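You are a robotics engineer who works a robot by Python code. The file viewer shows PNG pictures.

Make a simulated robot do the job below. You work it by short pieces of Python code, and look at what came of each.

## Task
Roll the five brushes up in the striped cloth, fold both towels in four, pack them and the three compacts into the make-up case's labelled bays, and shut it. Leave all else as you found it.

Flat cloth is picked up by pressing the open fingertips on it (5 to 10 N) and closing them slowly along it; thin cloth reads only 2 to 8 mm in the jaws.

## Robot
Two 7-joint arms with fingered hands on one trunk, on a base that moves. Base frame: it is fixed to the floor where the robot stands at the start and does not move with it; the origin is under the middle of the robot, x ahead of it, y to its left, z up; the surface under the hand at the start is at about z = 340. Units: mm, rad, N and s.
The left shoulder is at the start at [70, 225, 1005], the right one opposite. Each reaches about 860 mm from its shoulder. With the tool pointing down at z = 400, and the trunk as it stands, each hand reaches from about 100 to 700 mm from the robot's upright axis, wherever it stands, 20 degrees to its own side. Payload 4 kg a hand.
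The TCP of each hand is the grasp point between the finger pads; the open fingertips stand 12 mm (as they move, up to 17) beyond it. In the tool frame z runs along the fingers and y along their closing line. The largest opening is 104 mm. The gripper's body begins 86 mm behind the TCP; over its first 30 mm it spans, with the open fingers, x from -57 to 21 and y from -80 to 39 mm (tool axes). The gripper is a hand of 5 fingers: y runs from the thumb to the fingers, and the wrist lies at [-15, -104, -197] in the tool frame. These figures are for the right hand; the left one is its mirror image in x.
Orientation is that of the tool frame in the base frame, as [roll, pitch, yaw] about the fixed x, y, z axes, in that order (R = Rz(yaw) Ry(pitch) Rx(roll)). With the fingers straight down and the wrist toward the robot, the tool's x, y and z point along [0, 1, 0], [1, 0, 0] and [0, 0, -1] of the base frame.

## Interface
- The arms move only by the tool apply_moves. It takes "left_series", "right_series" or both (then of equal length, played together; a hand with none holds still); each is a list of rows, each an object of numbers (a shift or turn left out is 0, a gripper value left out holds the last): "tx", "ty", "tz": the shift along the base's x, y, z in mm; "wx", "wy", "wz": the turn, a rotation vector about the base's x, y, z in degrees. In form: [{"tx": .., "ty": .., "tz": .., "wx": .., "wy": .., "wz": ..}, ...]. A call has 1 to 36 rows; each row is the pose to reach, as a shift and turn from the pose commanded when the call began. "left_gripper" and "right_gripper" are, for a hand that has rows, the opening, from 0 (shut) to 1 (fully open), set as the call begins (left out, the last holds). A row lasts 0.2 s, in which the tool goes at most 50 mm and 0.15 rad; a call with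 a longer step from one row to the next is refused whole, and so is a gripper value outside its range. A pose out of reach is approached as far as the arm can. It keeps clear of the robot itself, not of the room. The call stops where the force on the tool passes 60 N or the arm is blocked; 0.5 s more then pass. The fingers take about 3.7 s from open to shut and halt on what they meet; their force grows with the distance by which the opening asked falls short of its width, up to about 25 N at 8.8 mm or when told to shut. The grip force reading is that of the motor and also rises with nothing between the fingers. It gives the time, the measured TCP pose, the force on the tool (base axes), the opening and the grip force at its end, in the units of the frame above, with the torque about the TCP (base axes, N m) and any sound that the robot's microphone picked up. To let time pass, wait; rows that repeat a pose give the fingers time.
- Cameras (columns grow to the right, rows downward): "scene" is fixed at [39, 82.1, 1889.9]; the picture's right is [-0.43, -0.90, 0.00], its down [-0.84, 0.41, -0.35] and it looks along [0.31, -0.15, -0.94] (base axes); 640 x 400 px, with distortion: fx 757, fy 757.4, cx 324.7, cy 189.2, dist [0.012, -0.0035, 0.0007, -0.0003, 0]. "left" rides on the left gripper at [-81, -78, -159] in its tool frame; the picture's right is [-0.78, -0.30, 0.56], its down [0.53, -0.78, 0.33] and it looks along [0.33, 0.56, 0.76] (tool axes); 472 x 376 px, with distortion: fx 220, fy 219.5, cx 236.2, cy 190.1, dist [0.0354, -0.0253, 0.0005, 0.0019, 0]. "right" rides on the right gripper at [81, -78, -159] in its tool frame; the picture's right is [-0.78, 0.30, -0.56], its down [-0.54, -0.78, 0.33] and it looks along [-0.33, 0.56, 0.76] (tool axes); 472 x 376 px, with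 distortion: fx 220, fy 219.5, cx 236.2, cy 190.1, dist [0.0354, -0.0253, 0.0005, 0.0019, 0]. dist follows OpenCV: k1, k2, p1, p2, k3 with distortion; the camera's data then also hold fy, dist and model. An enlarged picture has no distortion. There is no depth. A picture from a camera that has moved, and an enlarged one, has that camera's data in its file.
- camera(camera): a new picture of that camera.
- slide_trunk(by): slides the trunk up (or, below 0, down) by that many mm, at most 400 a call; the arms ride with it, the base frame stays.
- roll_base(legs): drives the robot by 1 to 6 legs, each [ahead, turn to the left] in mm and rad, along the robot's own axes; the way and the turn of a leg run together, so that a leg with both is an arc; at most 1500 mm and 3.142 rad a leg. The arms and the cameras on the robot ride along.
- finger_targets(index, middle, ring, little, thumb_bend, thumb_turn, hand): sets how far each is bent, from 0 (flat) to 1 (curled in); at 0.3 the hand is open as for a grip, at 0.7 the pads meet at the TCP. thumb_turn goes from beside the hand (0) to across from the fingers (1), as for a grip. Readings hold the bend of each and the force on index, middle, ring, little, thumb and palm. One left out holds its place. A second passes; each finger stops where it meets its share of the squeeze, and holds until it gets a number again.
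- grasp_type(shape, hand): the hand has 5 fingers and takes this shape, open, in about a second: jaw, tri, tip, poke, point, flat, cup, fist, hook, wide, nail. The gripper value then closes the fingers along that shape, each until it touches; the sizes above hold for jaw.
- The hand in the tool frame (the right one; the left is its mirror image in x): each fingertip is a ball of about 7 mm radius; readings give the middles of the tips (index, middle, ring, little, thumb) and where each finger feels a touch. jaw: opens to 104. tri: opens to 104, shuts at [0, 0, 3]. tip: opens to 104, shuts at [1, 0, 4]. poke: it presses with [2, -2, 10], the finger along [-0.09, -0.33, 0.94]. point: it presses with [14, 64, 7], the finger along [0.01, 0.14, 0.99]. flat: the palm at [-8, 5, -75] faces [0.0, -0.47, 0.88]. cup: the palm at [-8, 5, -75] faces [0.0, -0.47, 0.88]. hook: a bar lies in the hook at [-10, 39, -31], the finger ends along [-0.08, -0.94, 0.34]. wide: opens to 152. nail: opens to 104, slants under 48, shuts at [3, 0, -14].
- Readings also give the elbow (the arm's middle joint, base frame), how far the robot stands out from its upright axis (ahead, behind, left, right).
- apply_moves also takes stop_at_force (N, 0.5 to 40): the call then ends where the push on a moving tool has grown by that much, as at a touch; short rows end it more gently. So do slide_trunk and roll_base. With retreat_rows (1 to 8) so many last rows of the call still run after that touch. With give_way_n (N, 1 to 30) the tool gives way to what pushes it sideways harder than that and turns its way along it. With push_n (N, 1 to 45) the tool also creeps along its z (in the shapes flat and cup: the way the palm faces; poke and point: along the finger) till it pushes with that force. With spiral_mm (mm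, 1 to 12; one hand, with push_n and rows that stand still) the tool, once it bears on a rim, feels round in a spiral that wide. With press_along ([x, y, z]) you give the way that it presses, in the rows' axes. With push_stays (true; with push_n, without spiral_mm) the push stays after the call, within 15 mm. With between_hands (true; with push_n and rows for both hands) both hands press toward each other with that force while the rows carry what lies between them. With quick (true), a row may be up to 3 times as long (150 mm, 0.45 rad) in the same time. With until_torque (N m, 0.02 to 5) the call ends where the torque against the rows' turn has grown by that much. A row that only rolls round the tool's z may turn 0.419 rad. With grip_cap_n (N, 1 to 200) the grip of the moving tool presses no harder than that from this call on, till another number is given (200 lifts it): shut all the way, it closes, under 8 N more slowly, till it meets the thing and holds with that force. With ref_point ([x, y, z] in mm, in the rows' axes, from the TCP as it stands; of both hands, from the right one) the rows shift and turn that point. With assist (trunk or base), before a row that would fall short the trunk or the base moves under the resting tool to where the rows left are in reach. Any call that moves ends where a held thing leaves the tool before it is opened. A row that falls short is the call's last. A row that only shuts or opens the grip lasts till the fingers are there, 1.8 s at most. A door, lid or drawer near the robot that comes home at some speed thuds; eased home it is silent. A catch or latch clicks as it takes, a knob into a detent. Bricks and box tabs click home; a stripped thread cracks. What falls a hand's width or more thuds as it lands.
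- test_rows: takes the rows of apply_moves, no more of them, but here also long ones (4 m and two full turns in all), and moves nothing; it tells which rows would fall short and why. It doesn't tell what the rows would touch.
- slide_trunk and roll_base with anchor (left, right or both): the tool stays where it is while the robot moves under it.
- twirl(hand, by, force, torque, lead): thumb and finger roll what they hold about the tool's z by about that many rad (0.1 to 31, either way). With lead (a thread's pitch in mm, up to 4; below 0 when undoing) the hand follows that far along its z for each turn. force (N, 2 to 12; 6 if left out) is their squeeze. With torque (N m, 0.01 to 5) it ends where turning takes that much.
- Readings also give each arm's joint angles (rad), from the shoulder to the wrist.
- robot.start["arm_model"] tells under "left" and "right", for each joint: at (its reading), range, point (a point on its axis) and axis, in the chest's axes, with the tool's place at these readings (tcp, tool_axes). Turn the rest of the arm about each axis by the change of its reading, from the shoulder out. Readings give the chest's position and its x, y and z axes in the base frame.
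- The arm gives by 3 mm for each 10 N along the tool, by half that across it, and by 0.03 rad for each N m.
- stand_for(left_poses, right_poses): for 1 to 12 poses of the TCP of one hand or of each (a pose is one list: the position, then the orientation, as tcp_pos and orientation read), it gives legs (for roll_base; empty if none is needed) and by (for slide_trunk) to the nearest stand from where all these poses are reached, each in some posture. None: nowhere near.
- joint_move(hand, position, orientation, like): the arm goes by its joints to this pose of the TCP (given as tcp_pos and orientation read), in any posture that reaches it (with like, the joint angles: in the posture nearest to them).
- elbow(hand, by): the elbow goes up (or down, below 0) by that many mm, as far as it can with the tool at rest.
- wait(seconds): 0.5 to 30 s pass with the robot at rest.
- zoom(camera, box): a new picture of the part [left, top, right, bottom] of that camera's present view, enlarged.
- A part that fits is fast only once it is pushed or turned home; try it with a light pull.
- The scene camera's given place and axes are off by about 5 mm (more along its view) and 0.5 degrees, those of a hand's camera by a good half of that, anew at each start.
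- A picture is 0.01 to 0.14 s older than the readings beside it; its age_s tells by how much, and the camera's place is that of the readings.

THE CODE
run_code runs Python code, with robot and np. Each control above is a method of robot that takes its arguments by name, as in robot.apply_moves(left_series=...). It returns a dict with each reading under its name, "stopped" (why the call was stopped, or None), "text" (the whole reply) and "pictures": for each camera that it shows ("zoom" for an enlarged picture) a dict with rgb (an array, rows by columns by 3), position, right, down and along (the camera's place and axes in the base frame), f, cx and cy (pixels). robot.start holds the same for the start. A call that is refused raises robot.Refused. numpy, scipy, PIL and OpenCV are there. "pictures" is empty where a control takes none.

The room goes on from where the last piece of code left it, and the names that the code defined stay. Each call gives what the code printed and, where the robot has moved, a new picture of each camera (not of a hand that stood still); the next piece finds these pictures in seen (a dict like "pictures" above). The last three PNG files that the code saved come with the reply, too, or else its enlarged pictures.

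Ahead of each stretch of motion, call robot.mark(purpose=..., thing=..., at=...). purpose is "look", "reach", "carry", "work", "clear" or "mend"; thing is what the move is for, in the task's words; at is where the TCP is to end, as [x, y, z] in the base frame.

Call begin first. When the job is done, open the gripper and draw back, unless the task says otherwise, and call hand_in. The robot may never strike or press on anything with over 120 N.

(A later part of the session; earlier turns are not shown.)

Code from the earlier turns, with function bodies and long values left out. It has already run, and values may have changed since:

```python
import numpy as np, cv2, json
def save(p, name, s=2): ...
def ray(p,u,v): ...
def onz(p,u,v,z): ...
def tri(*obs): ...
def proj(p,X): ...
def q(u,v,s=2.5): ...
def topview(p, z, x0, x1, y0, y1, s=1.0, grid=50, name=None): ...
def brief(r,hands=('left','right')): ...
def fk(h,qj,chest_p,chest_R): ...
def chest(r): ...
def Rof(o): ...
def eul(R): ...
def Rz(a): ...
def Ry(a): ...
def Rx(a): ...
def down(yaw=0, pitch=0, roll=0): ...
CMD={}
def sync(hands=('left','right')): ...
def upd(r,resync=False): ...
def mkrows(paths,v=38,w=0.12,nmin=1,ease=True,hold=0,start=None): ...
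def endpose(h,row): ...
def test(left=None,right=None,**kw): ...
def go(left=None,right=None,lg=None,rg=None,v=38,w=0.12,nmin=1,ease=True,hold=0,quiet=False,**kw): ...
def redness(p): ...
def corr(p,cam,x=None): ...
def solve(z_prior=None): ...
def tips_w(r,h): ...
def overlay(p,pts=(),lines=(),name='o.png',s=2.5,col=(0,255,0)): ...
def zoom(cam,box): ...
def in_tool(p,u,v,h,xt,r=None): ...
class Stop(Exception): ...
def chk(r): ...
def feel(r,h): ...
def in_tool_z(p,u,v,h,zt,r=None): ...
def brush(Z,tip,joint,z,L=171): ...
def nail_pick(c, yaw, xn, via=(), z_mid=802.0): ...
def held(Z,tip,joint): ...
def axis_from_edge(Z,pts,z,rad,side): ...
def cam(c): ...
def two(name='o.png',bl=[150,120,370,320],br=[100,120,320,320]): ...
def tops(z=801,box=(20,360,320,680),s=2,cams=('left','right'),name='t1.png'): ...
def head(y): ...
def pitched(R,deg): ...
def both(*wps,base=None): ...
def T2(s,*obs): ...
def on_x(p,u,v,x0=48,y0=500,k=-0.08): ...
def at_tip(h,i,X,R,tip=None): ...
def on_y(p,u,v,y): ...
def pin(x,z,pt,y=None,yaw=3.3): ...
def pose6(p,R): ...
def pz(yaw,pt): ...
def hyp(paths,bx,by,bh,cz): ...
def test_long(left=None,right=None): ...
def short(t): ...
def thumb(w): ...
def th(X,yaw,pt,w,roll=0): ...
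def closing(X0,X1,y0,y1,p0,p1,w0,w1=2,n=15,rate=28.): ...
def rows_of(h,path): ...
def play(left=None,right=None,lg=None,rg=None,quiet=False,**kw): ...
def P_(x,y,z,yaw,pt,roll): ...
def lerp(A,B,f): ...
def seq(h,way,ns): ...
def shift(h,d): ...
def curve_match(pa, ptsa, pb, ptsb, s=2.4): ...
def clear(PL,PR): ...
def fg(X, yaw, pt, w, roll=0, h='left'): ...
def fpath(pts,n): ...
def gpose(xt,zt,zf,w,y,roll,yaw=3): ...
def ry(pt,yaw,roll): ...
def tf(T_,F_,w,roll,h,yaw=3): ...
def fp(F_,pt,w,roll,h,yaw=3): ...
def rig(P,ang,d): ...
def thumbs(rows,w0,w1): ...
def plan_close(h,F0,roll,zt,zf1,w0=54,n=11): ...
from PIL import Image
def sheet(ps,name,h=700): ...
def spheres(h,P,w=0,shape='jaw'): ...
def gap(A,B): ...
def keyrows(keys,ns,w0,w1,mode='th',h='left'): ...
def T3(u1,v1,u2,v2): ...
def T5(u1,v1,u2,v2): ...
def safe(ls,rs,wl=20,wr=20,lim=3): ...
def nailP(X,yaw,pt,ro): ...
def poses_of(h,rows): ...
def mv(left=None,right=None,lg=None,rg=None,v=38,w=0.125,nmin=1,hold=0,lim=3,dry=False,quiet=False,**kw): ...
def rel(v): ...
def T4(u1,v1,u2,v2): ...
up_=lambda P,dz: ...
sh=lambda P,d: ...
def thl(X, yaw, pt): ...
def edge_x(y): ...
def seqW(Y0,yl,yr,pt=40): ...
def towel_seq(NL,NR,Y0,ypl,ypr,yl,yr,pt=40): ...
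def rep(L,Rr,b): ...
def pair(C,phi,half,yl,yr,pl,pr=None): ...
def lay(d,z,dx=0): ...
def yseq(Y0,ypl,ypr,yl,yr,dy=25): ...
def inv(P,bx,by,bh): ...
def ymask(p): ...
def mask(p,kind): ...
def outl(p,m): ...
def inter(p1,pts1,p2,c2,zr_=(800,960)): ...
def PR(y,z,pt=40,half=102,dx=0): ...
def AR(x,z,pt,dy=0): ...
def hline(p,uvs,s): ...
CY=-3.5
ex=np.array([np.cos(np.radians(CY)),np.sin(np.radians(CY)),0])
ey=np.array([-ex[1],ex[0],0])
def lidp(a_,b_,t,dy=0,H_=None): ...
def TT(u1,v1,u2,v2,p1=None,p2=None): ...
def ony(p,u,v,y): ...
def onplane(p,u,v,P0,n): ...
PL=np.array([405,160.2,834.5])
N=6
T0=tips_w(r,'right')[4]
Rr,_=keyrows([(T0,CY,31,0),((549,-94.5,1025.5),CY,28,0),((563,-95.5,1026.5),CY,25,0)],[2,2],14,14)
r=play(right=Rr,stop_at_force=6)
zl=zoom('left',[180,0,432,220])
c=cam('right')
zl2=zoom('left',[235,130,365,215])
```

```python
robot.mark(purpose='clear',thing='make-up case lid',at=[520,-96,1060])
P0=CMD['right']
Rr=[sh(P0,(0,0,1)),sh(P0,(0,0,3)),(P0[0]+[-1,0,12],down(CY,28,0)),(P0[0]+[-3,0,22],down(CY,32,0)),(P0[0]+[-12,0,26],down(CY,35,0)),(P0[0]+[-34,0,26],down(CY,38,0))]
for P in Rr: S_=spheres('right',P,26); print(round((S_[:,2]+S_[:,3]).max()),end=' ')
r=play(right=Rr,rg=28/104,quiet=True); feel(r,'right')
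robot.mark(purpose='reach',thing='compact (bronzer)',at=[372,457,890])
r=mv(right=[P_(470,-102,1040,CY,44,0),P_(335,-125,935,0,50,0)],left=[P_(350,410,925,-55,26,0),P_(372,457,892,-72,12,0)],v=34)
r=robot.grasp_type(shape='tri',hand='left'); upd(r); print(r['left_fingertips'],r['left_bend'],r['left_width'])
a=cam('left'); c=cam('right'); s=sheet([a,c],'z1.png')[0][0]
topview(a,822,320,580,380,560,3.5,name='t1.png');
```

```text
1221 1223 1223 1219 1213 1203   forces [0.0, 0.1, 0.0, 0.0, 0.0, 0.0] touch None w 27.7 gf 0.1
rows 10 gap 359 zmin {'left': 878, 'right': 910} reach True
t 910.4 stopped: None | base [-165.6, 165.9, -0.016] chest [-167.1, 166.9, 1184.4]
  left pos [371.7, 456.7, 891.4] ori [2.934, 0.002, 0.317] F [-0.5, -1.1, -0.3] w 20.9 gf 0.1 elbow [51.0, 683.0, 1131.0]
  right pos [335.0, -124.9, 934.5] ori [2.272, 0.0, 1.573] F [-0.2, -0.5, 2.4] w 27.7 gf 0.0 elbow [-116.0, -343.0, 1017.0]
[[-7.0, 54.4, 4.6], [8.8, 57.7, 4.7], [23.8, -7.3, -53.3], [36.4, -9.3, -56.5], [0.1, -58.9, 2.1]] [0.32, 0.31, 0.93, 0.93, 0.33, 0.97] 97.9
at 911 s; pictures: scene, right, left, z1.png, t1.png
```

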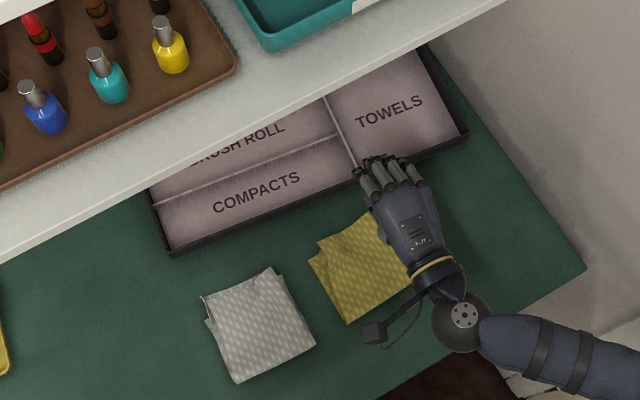

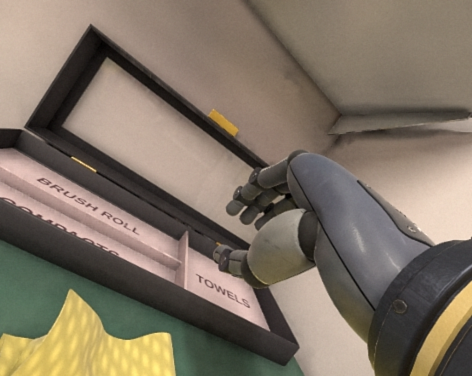

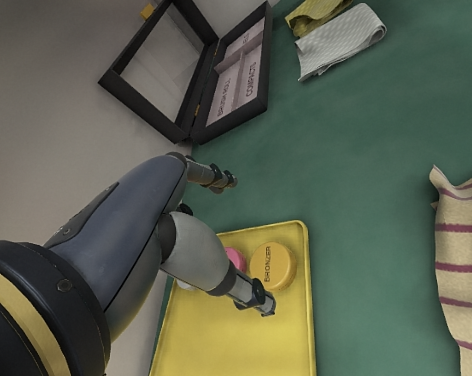

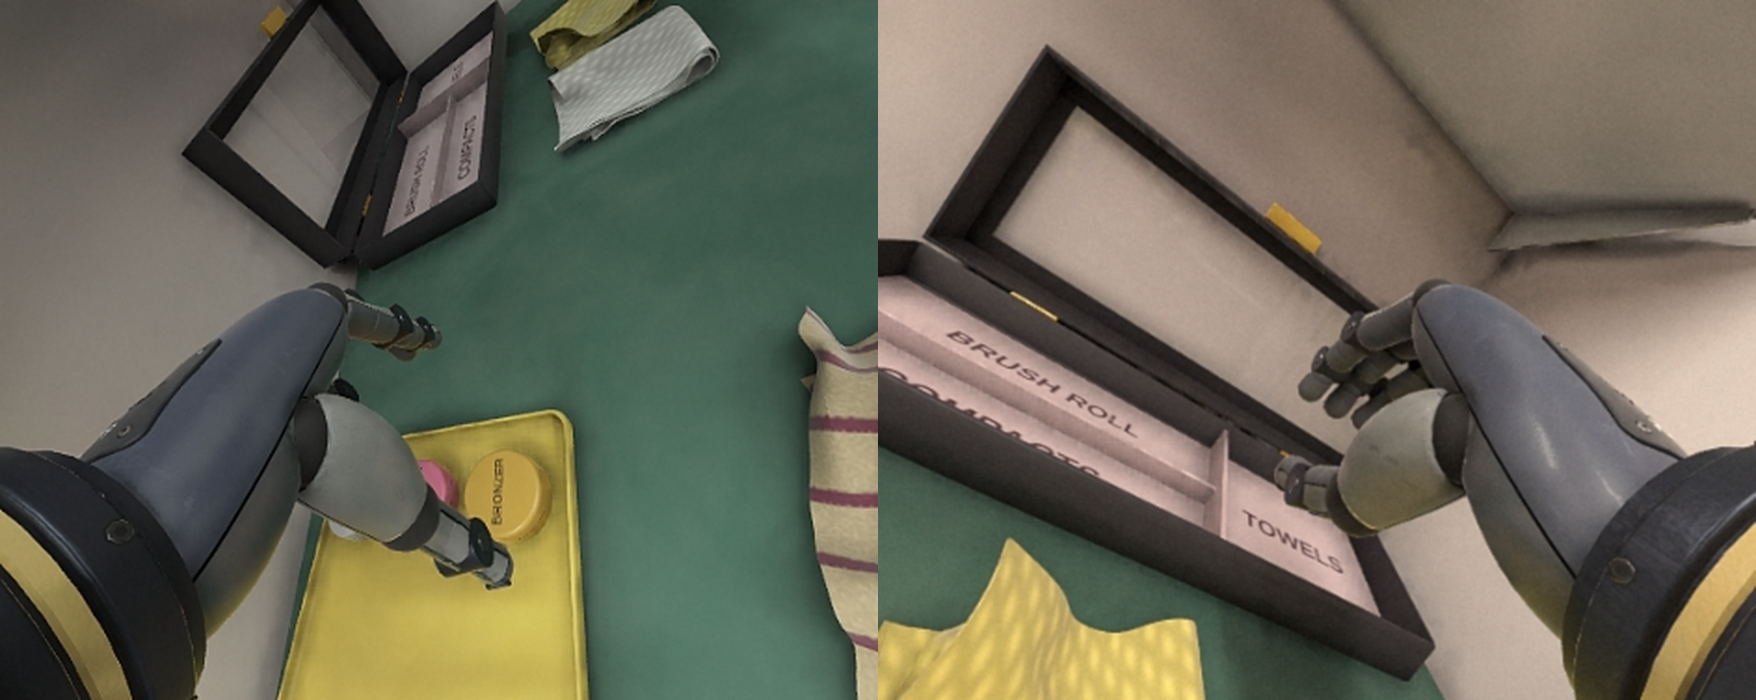

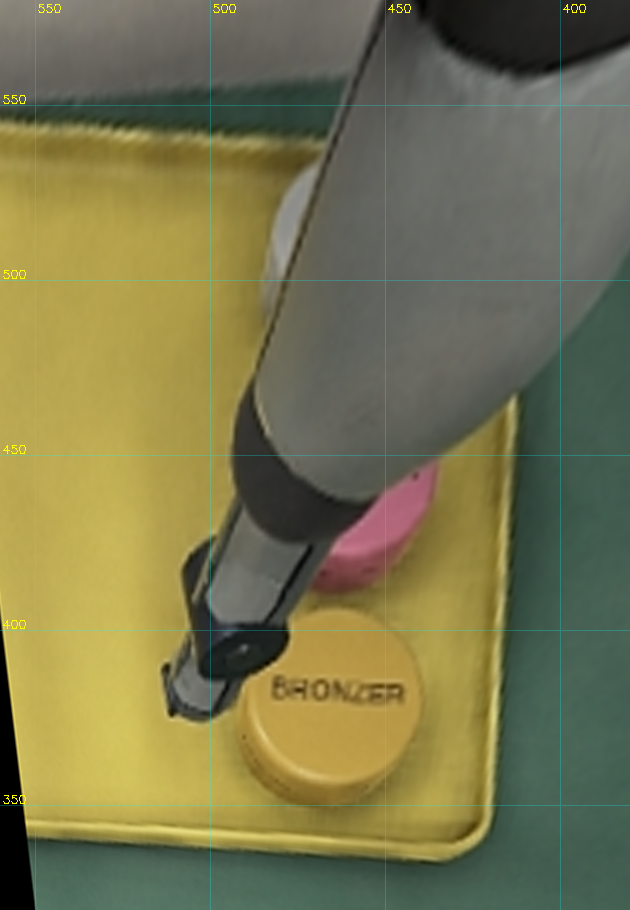

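```python
zl=zoom('left',[225,212,320,305])
im=zl['rgb'].copy(); im=cv2.resize(im,None,fx=2,fy=2,interpolation=cv2.INTER_CUBIC)
Image.fromarray(im).save('z1.png')
Image.fromarray(np.hstack([topview(zl,z,335,425,405,505,6,grid=10) for z in (803.5,811.5,822)])).save('t1.png')
print(zl['position'])
```

```text
[ 257.2  535.7 1033.5]
at 911 s; pictures: z1.png, t1.png
```

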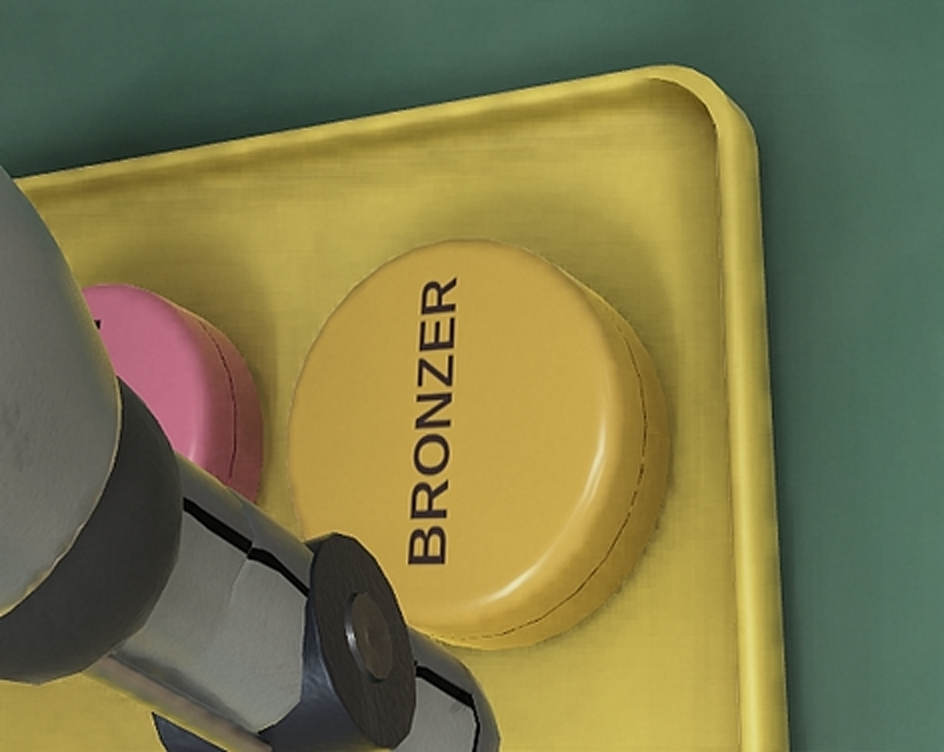

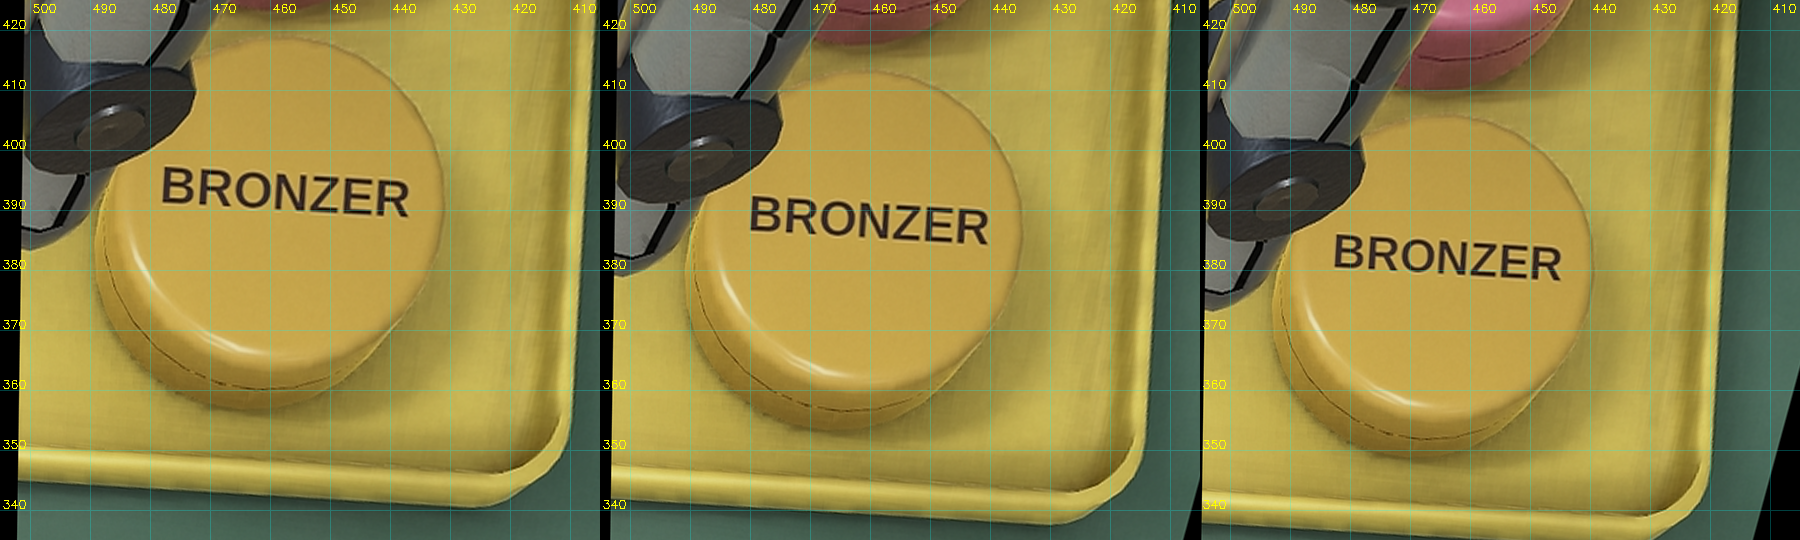

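```python
zs=zoom('scene',[135,35,480,265]); zr=zoom('right',[0,120,300,376])
save(zs,'z1.png',2); save(zr,'z2.png',2.5)
Image.fromarray(np.vstack([topview(zs,z,360,590,-350,180,2.5) for z in (834.5,)])).save('t1.png')
```

```text
at 911 s; pictures: z1.png, z2.png, t1.png
```

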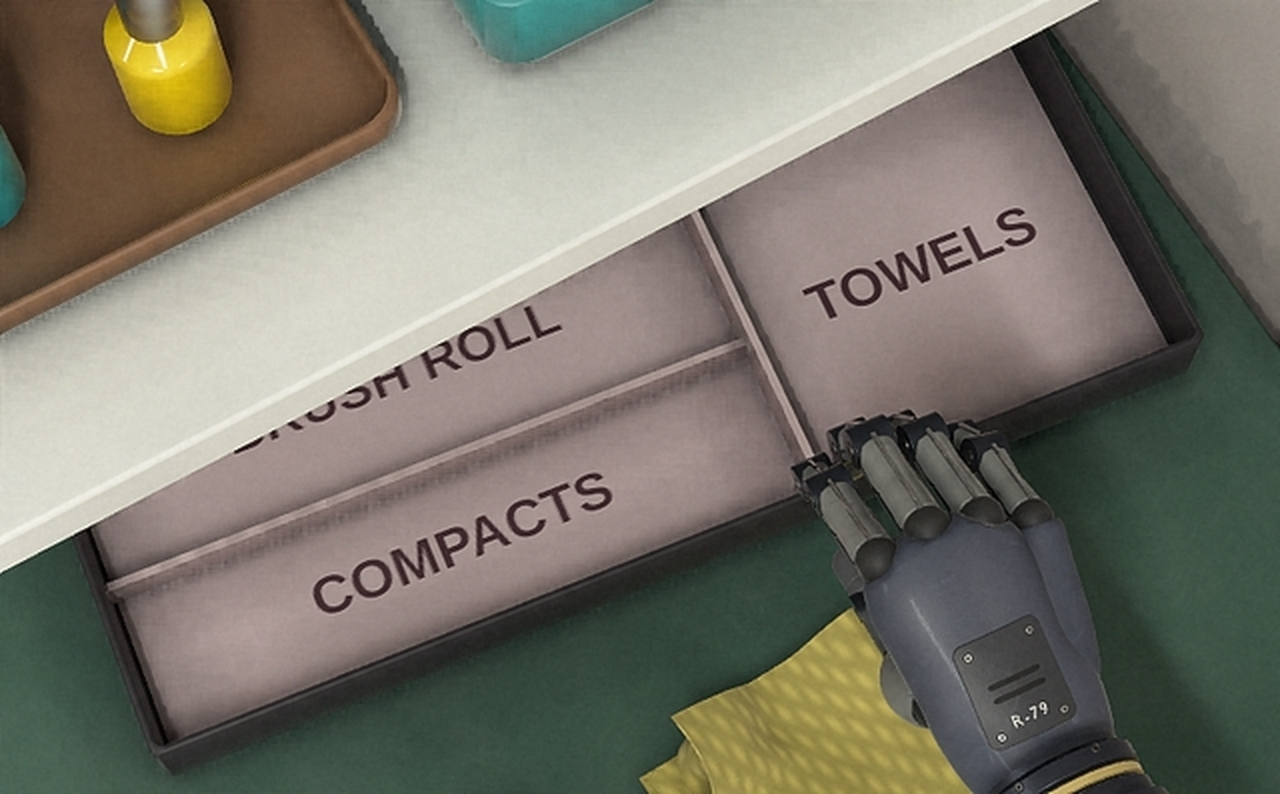

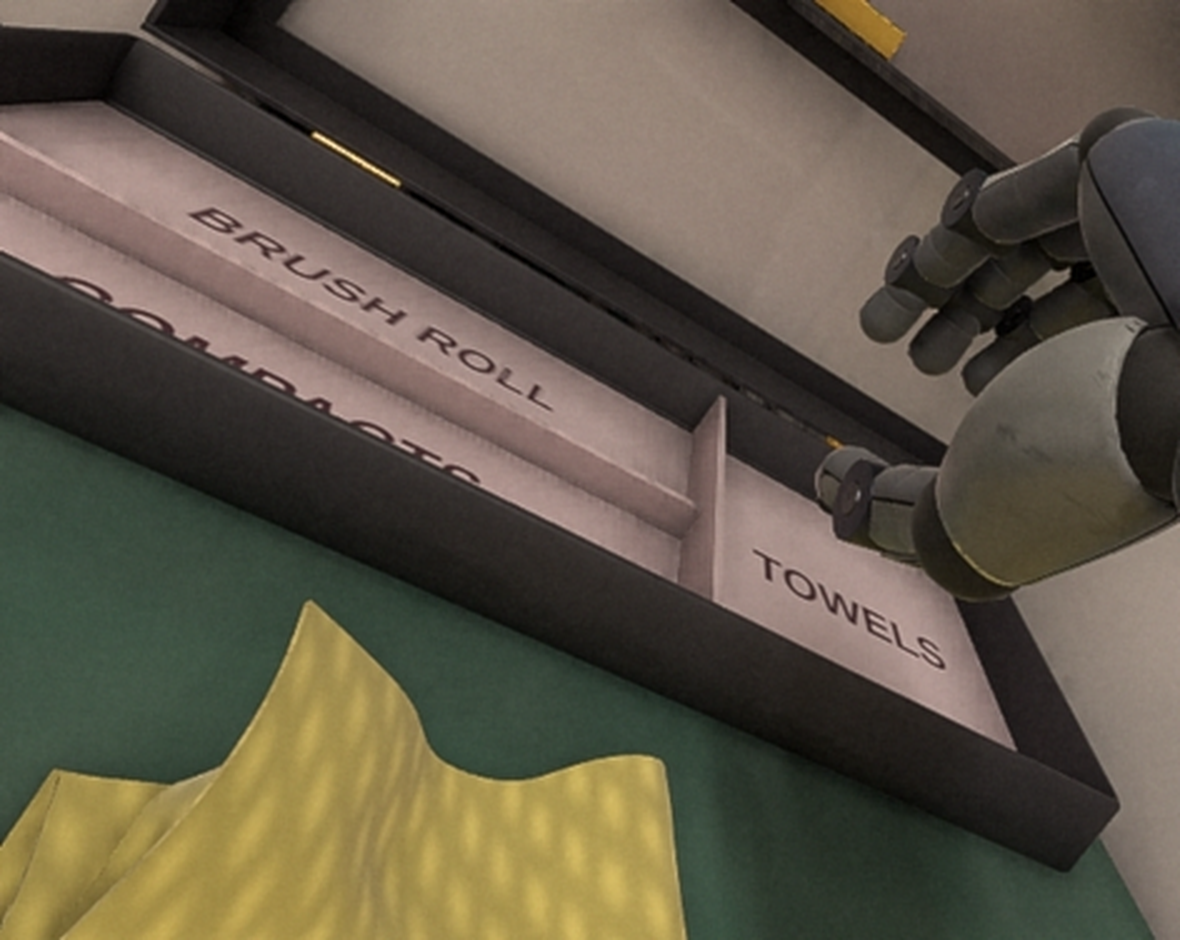

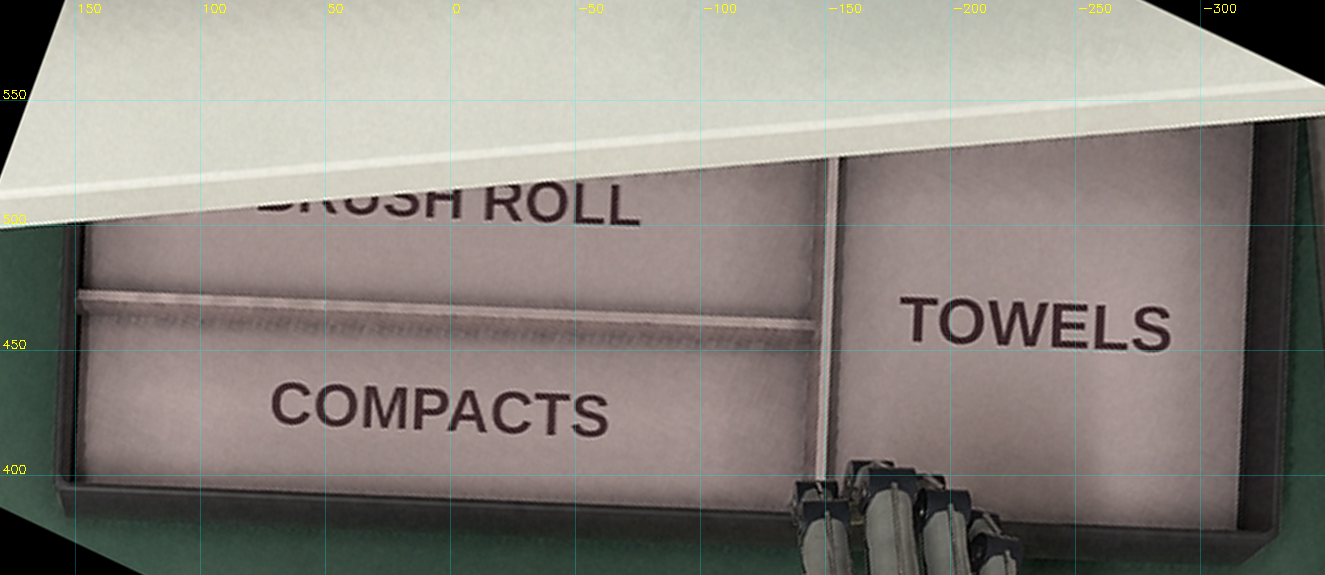

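```python
def T5(u1,v1,u2,v2): X,e=tri((zs,*q(u1,v1,2)),(zr,*q(u2,v2,2.5))); return X.round(1),e
print('L end',T5(561,331,552,409)); print('T left',T5(805,292,753,551)); print('S',T5(1020,224,935,653))
print('long div top R',T5(743,343,691,504)); print('FR rim',T5(1202,335,1118,801))
print('cross div back top',onz(zr,*q(723,397,2.5),833),'BL inner floor',onz(zr,*q(104,101,2.5),805),'cross back floor',onz(zr,*q(692,432,2.5),805))
for v in ((108,587),(743,343)): print(onz(zs,*q(*v,2),824))
print('FL rim',onz(zs,*q(155,752,2),834.5))
```

```text
L end (array([511. , -79.1, 806.1]), [0.3, 0.3])
T left (array([ 483. , -187.5,  803.1]), [1.5, 1.5])
S (array([ 472.1, -293. ,  803. ]), [1.4, 1.4])
long div top R (array([ 465.9, -146. ,  818.8]), [2.8, 2.8])
FR rim (array([ 377.9, -329.8,  833.2]), [2.0, 2.0])
cross div back top [ 555.5 -151.6  833. ] BL inner floor [577.7 143.7 805. ] cross back floor [ 563. -151.  805.]
[476.4 149.  824. ]
[ 463.3 -147.6  824. ]
FL rim [395.7 156.7 834.5]
at 911 s; pictures: none, as the robot has not moved
```

```python
def CB(y,z,yaw=-76): return P_(431+0.039*y,y,z,yaw,0,0)
for y in (-75,-60,-50,20,92): print(y,test_long(left=[CB(y,870),CB(y,818)]))
robot.mark(purpose='reach',thing='compact (bronzer)',at=[382,464,817.5])
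r=mv(left=[P_(380,463,852,-76,2,0),P_(381.5,464,836,-76,0,0)],lg=63/104,nmin=7,quiet=True)
print(tips_w(r,'left').round(1),r['left_width'])
zl=zoom('left',[180,150,340,310]); save(zl,'z1.png',2)
```

```text
-75 left hand would fall short: row 1, 2 (row 1: the arm would meet the robot's body; short by 8.0 mm and 0.0 rad; the last pose is in reach with the trunk moved by -100.0 mm; with assist the robot looks for a place from which the rows are in reach)
-60 left hand would fall short: row 2 (row 2: the arm would meet the robot's body; short by 34.0 mm and 0.0 rad; the last pose is in reach with the trunk moved by -50.0 mm; with assist the robot looks for a place from which the rows are in reach)
-50 left hand would fall short: row 2 (row 2: the arm would meet the robot's body; short by 6.0 mm and 0.0 rad; the last pose is in reach with the trunk moved by -50.0 mm; with assist the robot looks for a place from which the rows are in reach)
20 every row is in reach
92 every row is in reach
rows 7 gap 468 zmin {'left': 824} reach True
[[382.5 424.1 831.2]
 [399.8 429.  831.5]
 [404.5 478.  890.6]
 [415.5 481.3 896.8]
 [372.5 503.1 833. ]] 63.1
at 913 s; pictures: scene, left, z1.png
```

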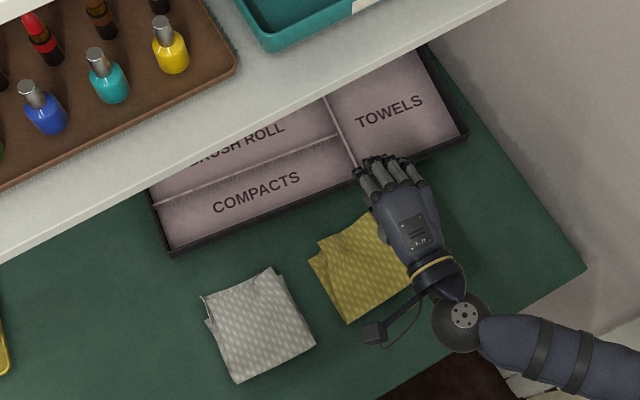

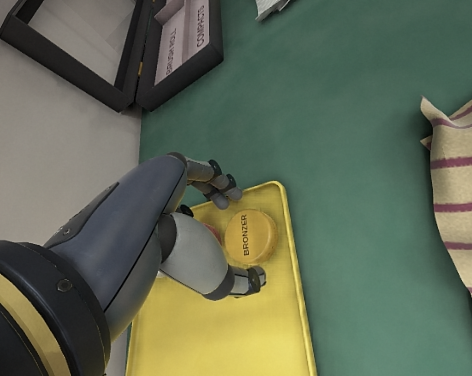

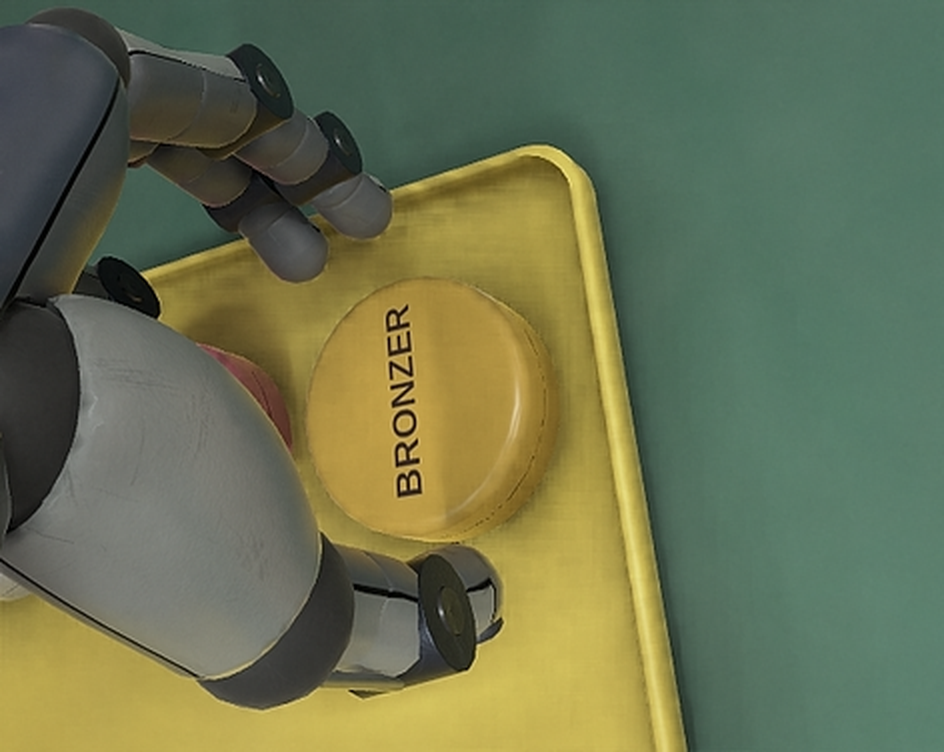

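```python
r=mv(left=[P_(381.5,465.5,817.5,-76,0,0)],v=10,nmin=3,quiet=True); feel(r,'left')
r=play(left=[CMD['left']]*2,lg=0,grip_cap_n=9,quiet=True); feel(r,'left'); print(tips_w(r,'left').round(1),r['left_contact_force'])
zl=zoom('left',[180,150,340,310]); save(zl,'z1.png',2)
```

```text
rows 3 gap 488 zmin {'left': 806} reach True
  forces [0.1, 0.1, 0.0, 0.1, 0.0, 0.0] touch None w 63.1 gf 0.1
  forces [4.0, 4.6, 0.0, 0.0, 8.3, 0.0] touch [[-6.1, 25.8, 3.0], [8.1, 24.8, 4.2], None, None, [0.8, -26.6, 3.1]] w 45.8 gf 9.2
[[379.2 435.4 812.8]
 [398.1 438.6 812.9]
 [404.3 479.9 878.8]
 [414.9 481.7 883.8]
 [373.7 495.5 814.5]] [1.9, -3.1, -0.2]
at 916 s; pictures: scene, left, z1.png
```

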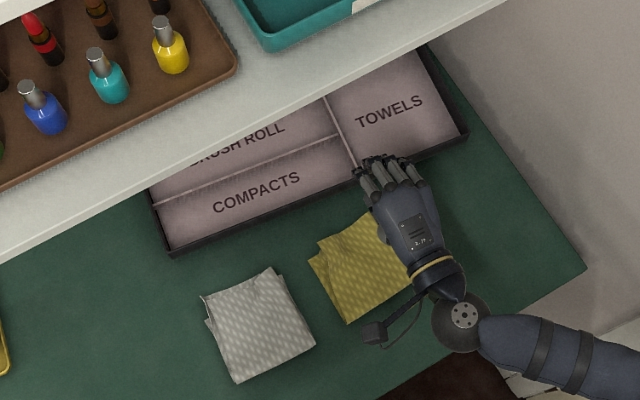

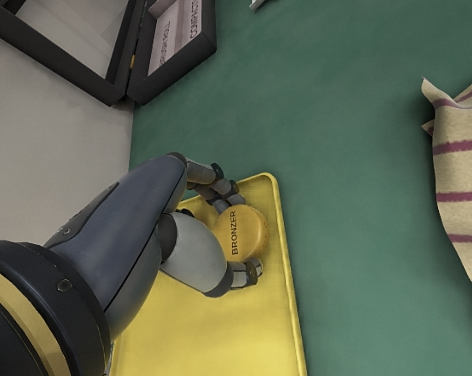

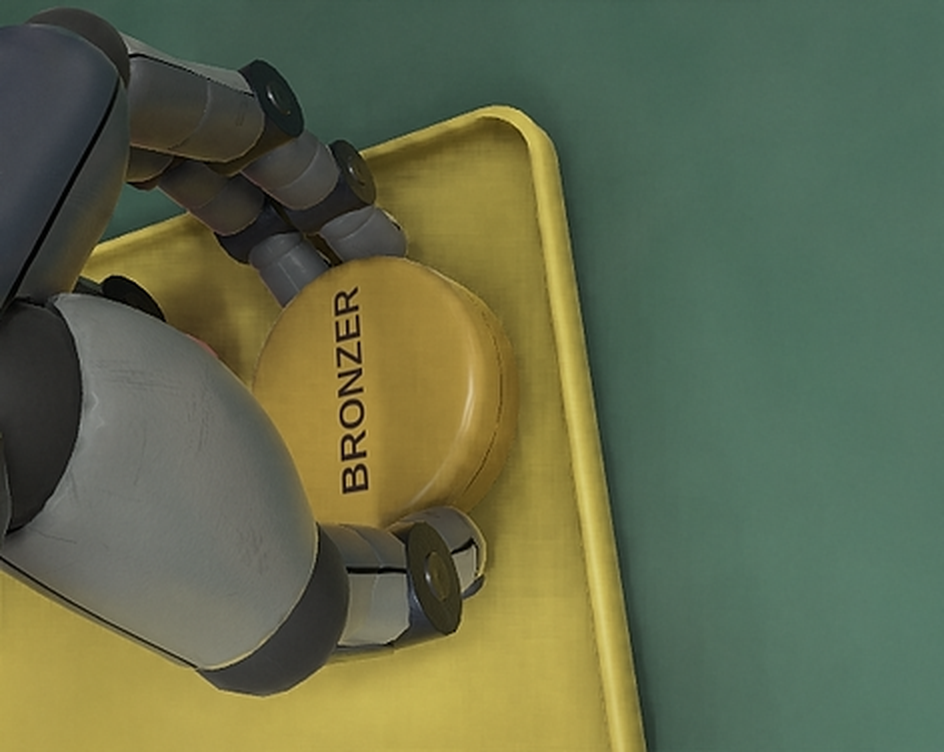

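```python
for y in (-75,-60,-48):
    print(y,test_long(left=[P_(420,150,875,-68,0,0),CB(y+10,865,-64),CB(y,819,-64)])[:110])
```

```text
-75 left hand would fall short: row 3 (row 3: the arm would meet the robot's body; short by 16.0 mm and 0.0 rad; t
-60 every row is in reach
-48 every row is in reach
at 916 s; pictures: scene
```

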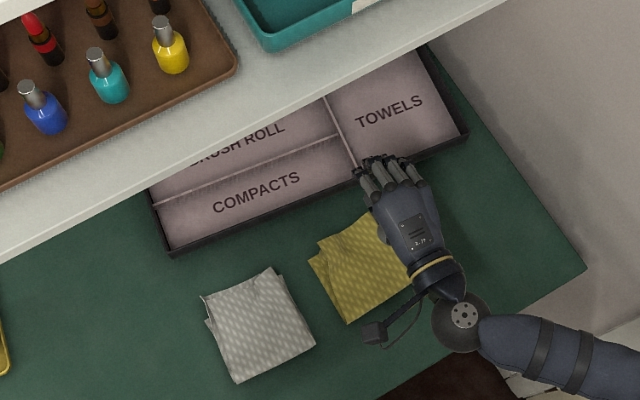

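```python
robot.mark(purpose='carry',thing='compact (bronzer)',at=[429,-55,819])
r=mv(left=[P_(382,462,850,-76,0,0),P_(405,330,872,-73,0,0),P_(430,120,872,-68,0,0),CB(-38,862,-64),CB(-55,840,-64),CB(-55,824,-64)],v=40,quiet=True); feel(r,'left'); print(r['left_tcp_pos'],r['left_contact_force'],r['left_elbow'])
r=play(left=[CB(-55,z,-64) for z in (822,820.5,819,817.5,816.5)],stop_at_force=5); feel(r,'left')
zl=zoom('left',[150,120,360,330]); zs=zoom('scene',[135,85,400,265]); sheet([zl,zs],'z1.png',h=600)
```

```text
rows 17 gap 64 zmin {'left': 812} reach True
  forces [3.9, 4.7, 0.1, 0.1, 8.2, 0.1] touch [[-5.9, 25.6, 4.8], [8.1, 25.2, 3.9], None, None, [1.5, -26.1, 3.1]] w 45.5 gf 8.9
[428.6, -54.7, 823.4] [0.5, -2.5, -0.4] [200.0, 275.0, 1089.0]
t 921.1 stopped: None | base [-165.6, 165.9, -0.016] chest [-167.1, 166.6, 1184.3]
  left pos [429.2, -55.5, 816.8] ori [-3.138, 0.004, 0.449] F [1.4, -3.1, 2.1] w 45.5 gf 9.2 elbow [197.0, 271.0, 1086.0]
  forces [3.7, 4.6, 0.0, 0.0, 8.4, 0.1] touch [[-6.0, 25.0, 3.9], [7.6, 25.0, 3.7], None, None, [0.9, -26.1, 3.1]] w 45.5 gf 9.2
at 921 s; pictures: scene, left, z1.png
```

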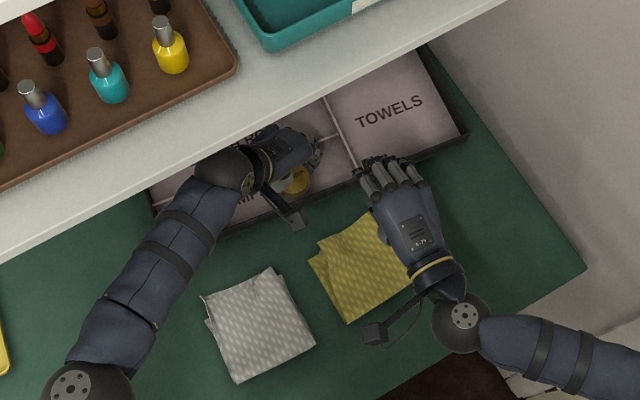

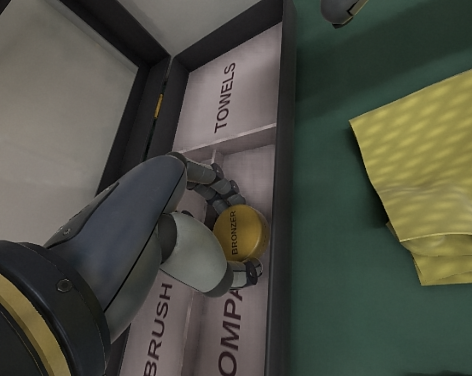

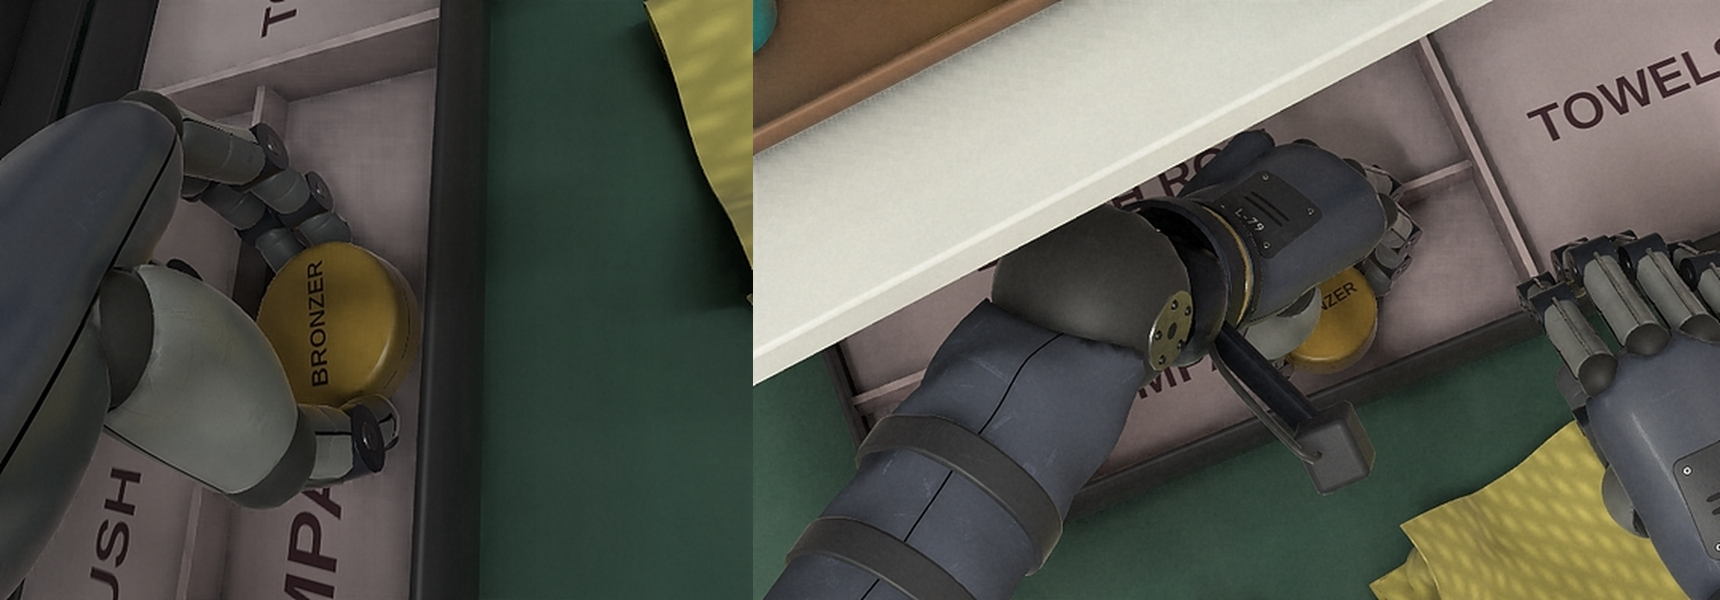

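```python
robot.mark(purpose='clear',thing='compact (bronzer)',at=[429,-50,862])
r=play(left=[CB(-55,817,-64)]*3,lg=61/104,quiet=True); feel(r,'left')
robot.mark(purpose='reach',thing='compact (blush)',at=[446,461,817.5])
r=mv(left=[CB(-54,846,-64),CB(-10,872,-66),P_(438,250,875,-72,0,0),P_(446,440,862,-80,0,0),P_(446,461,842,-80,0,0)],lg=63/104,v=42)
zl=zoom('left',[180,160,340,320]); zs=zoom('scene',[135,85,400,265]); sheet([zl,zs],'z1.png',h=600)
Image.fromarray(np.hstack([topview(zl,z,400,490,405,505,6,grid=10) for z in (805,820)])).save('t1.png')
print(tips_w(r,'left').round(1))
```

```text
forces [0.0, 0.1, 0.0, 0.0, 0.0, 0.0] touch None w 60.9 gf 0.0
rows 15 gap 64 zmin {'left': 829} reach True
t 926.2 stopped: None | base [-165.6, 165.9, -0.016] chest [-166.9, 167.0, 1184.2]
  left pos [445.9, 461.2, 841.3] ori [3.14, 0.002, 0.175] F [0.7, -3.1, -1.2] w 62.9 gf 0.0 elbow [140.0, 607.0, 1097.0]
[[443.7 422.4 838.3]
 [461.5 425.2 837.5]
 [469.2 472.9 897.3]
 [479.8 475.1 903.1]
 [439.  500.7 838.7]]
at 926 s; pictures: scene, left, z1.png, t1.png
```

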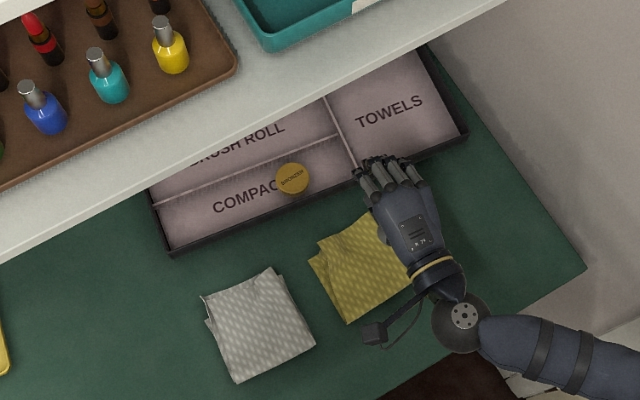

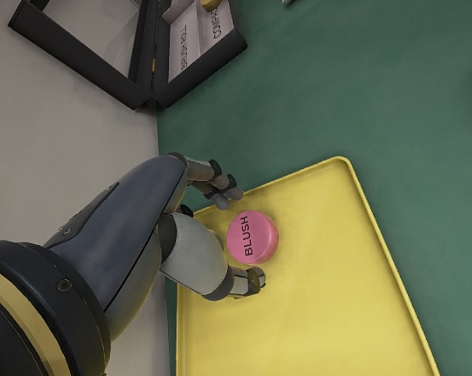

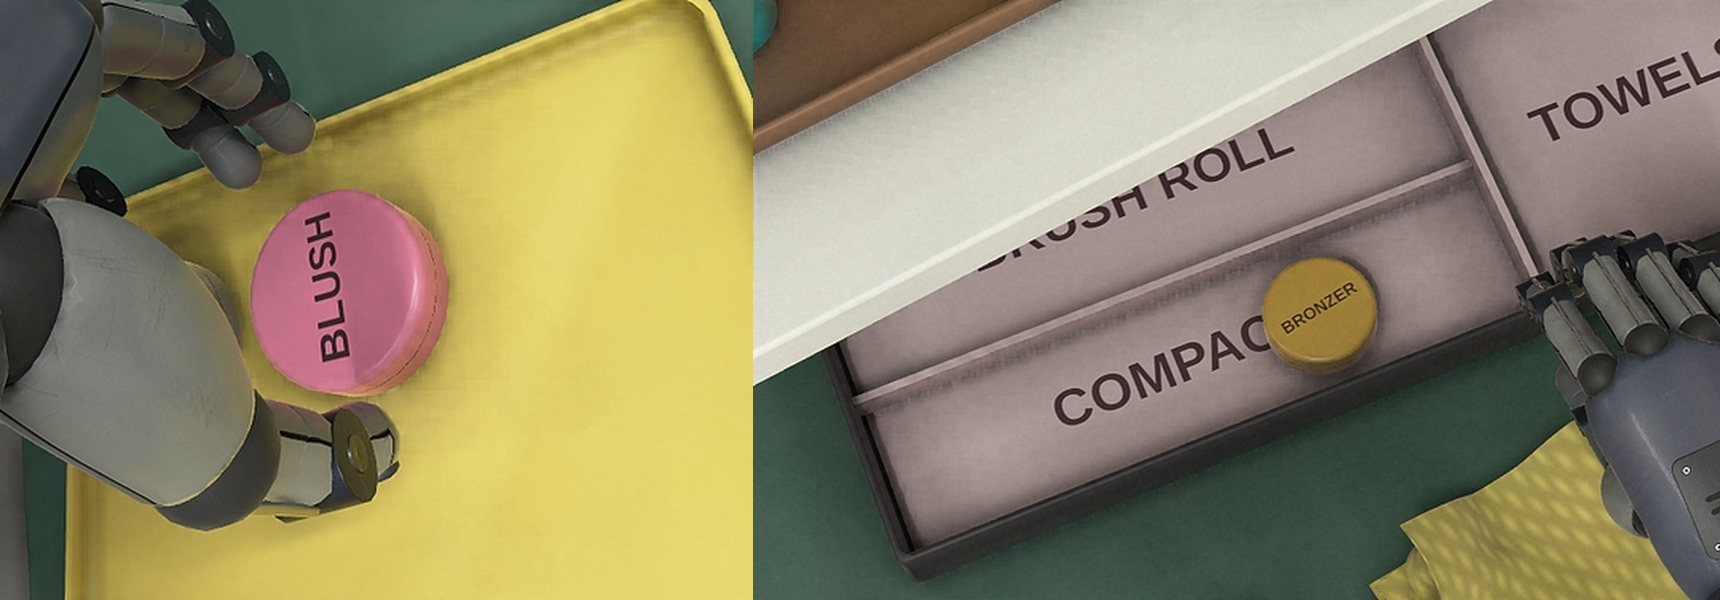

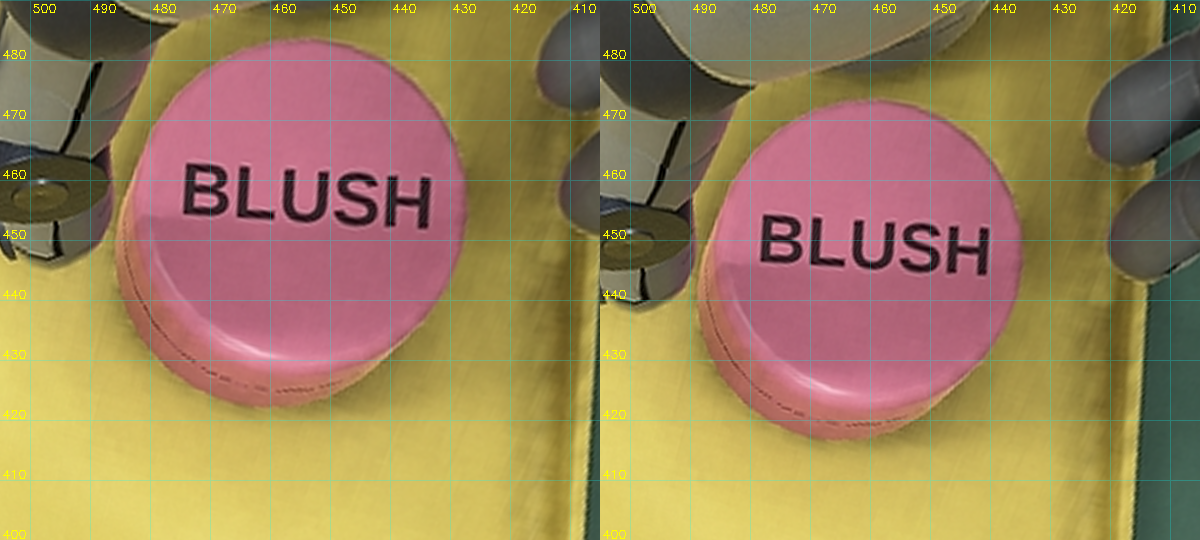

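```python
r=mv(left=[P_(447,461.5,817.5,-80,0,0)],v=12,nmin=3,quiet=True); feel(r,'left')
r=play(left=[CMD['left']]*2,lg=0,grip_cap_n=9,quiet=True); feel(r,'left')
assert 43<r['left_width']<50 and r['left_finger forces'][4]>5
robot.mark(purpose='carry',thing='compact (blush)',at=[432,18,817])
r=mv(left=[P_(447,458,850,-80,0,0),P_(442,330,872,-76,0,0),P_(435,140,872,-72,0,0),CB(34,862,-69),CB(19,840,-68),CB(19,822,-68)],v=40,quiet=True); feel(r,'left'); print(r['left_tcp_pos'],r['left_contact_force'],r['left_elbow'])
r=play(left=[CB(19,z,-68) for z in (820,818.3,817,816.5)],stop_at_force=5); feel(r,'left')
zl=zoom('left',[150,120,360,330]); zs=zoom('scene',[135,85,400,265]); sheet([zl,zs],'z1.png',h=600)
```

```text
rows 4 gap 513 zmin {'left': 806} reach True
  forces [0.0, 0.1, 0.1, 0.0, 0.0, 0.0] touch None w 62.9 gf 0.1
  forces [4.2, 4.3, 0.0, 0.0, 8.5, 0.1] touch [[-6.9, 23.0, 4.4], [8.7, 24.5, 3.3], None, None, [-0.2, -26.6, 3.5]] w 44.4 gf 8.8
rows 15 gap 120 zmin {'left': 810} reach True
  forces [4.2, 4.4, 0.0, 0.0, 8.5, 0.0] touch [[-7.1, 22.6, 4.0], [7.8, 23.7, 4.6], None, None, [-0.1, -27.7, 2.3]] w 44.2 gf 8.8
[431.5, 18.8, 821.5] [1.2, -1.9, 0.0] [220.0, 360.0, 1088.0]
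t 933.7 stopped: None | base [-165.6, 165.9, -0.016] chest [-167.2, 166.8, 1184.8]
  left pos [431.4, 19.0, 816.8] ori [3.14, 0.004, 0.382] F [1.5, -2.0, 1.0] w 44.2 gf 9.0 elbow [219.0, 359.0, 1085.0]
  forces [4.2, 4.4, 0.0, 0.1, 8.5, 0.0] touch [[-6.5, 22.8, 3.9], [7.7, 23.5, 4.2], None, None, [-0.2, -26.9, 3.1]] w 44.2 gf 9.0
at 934 s; pictures: scene, left, z1.png
```

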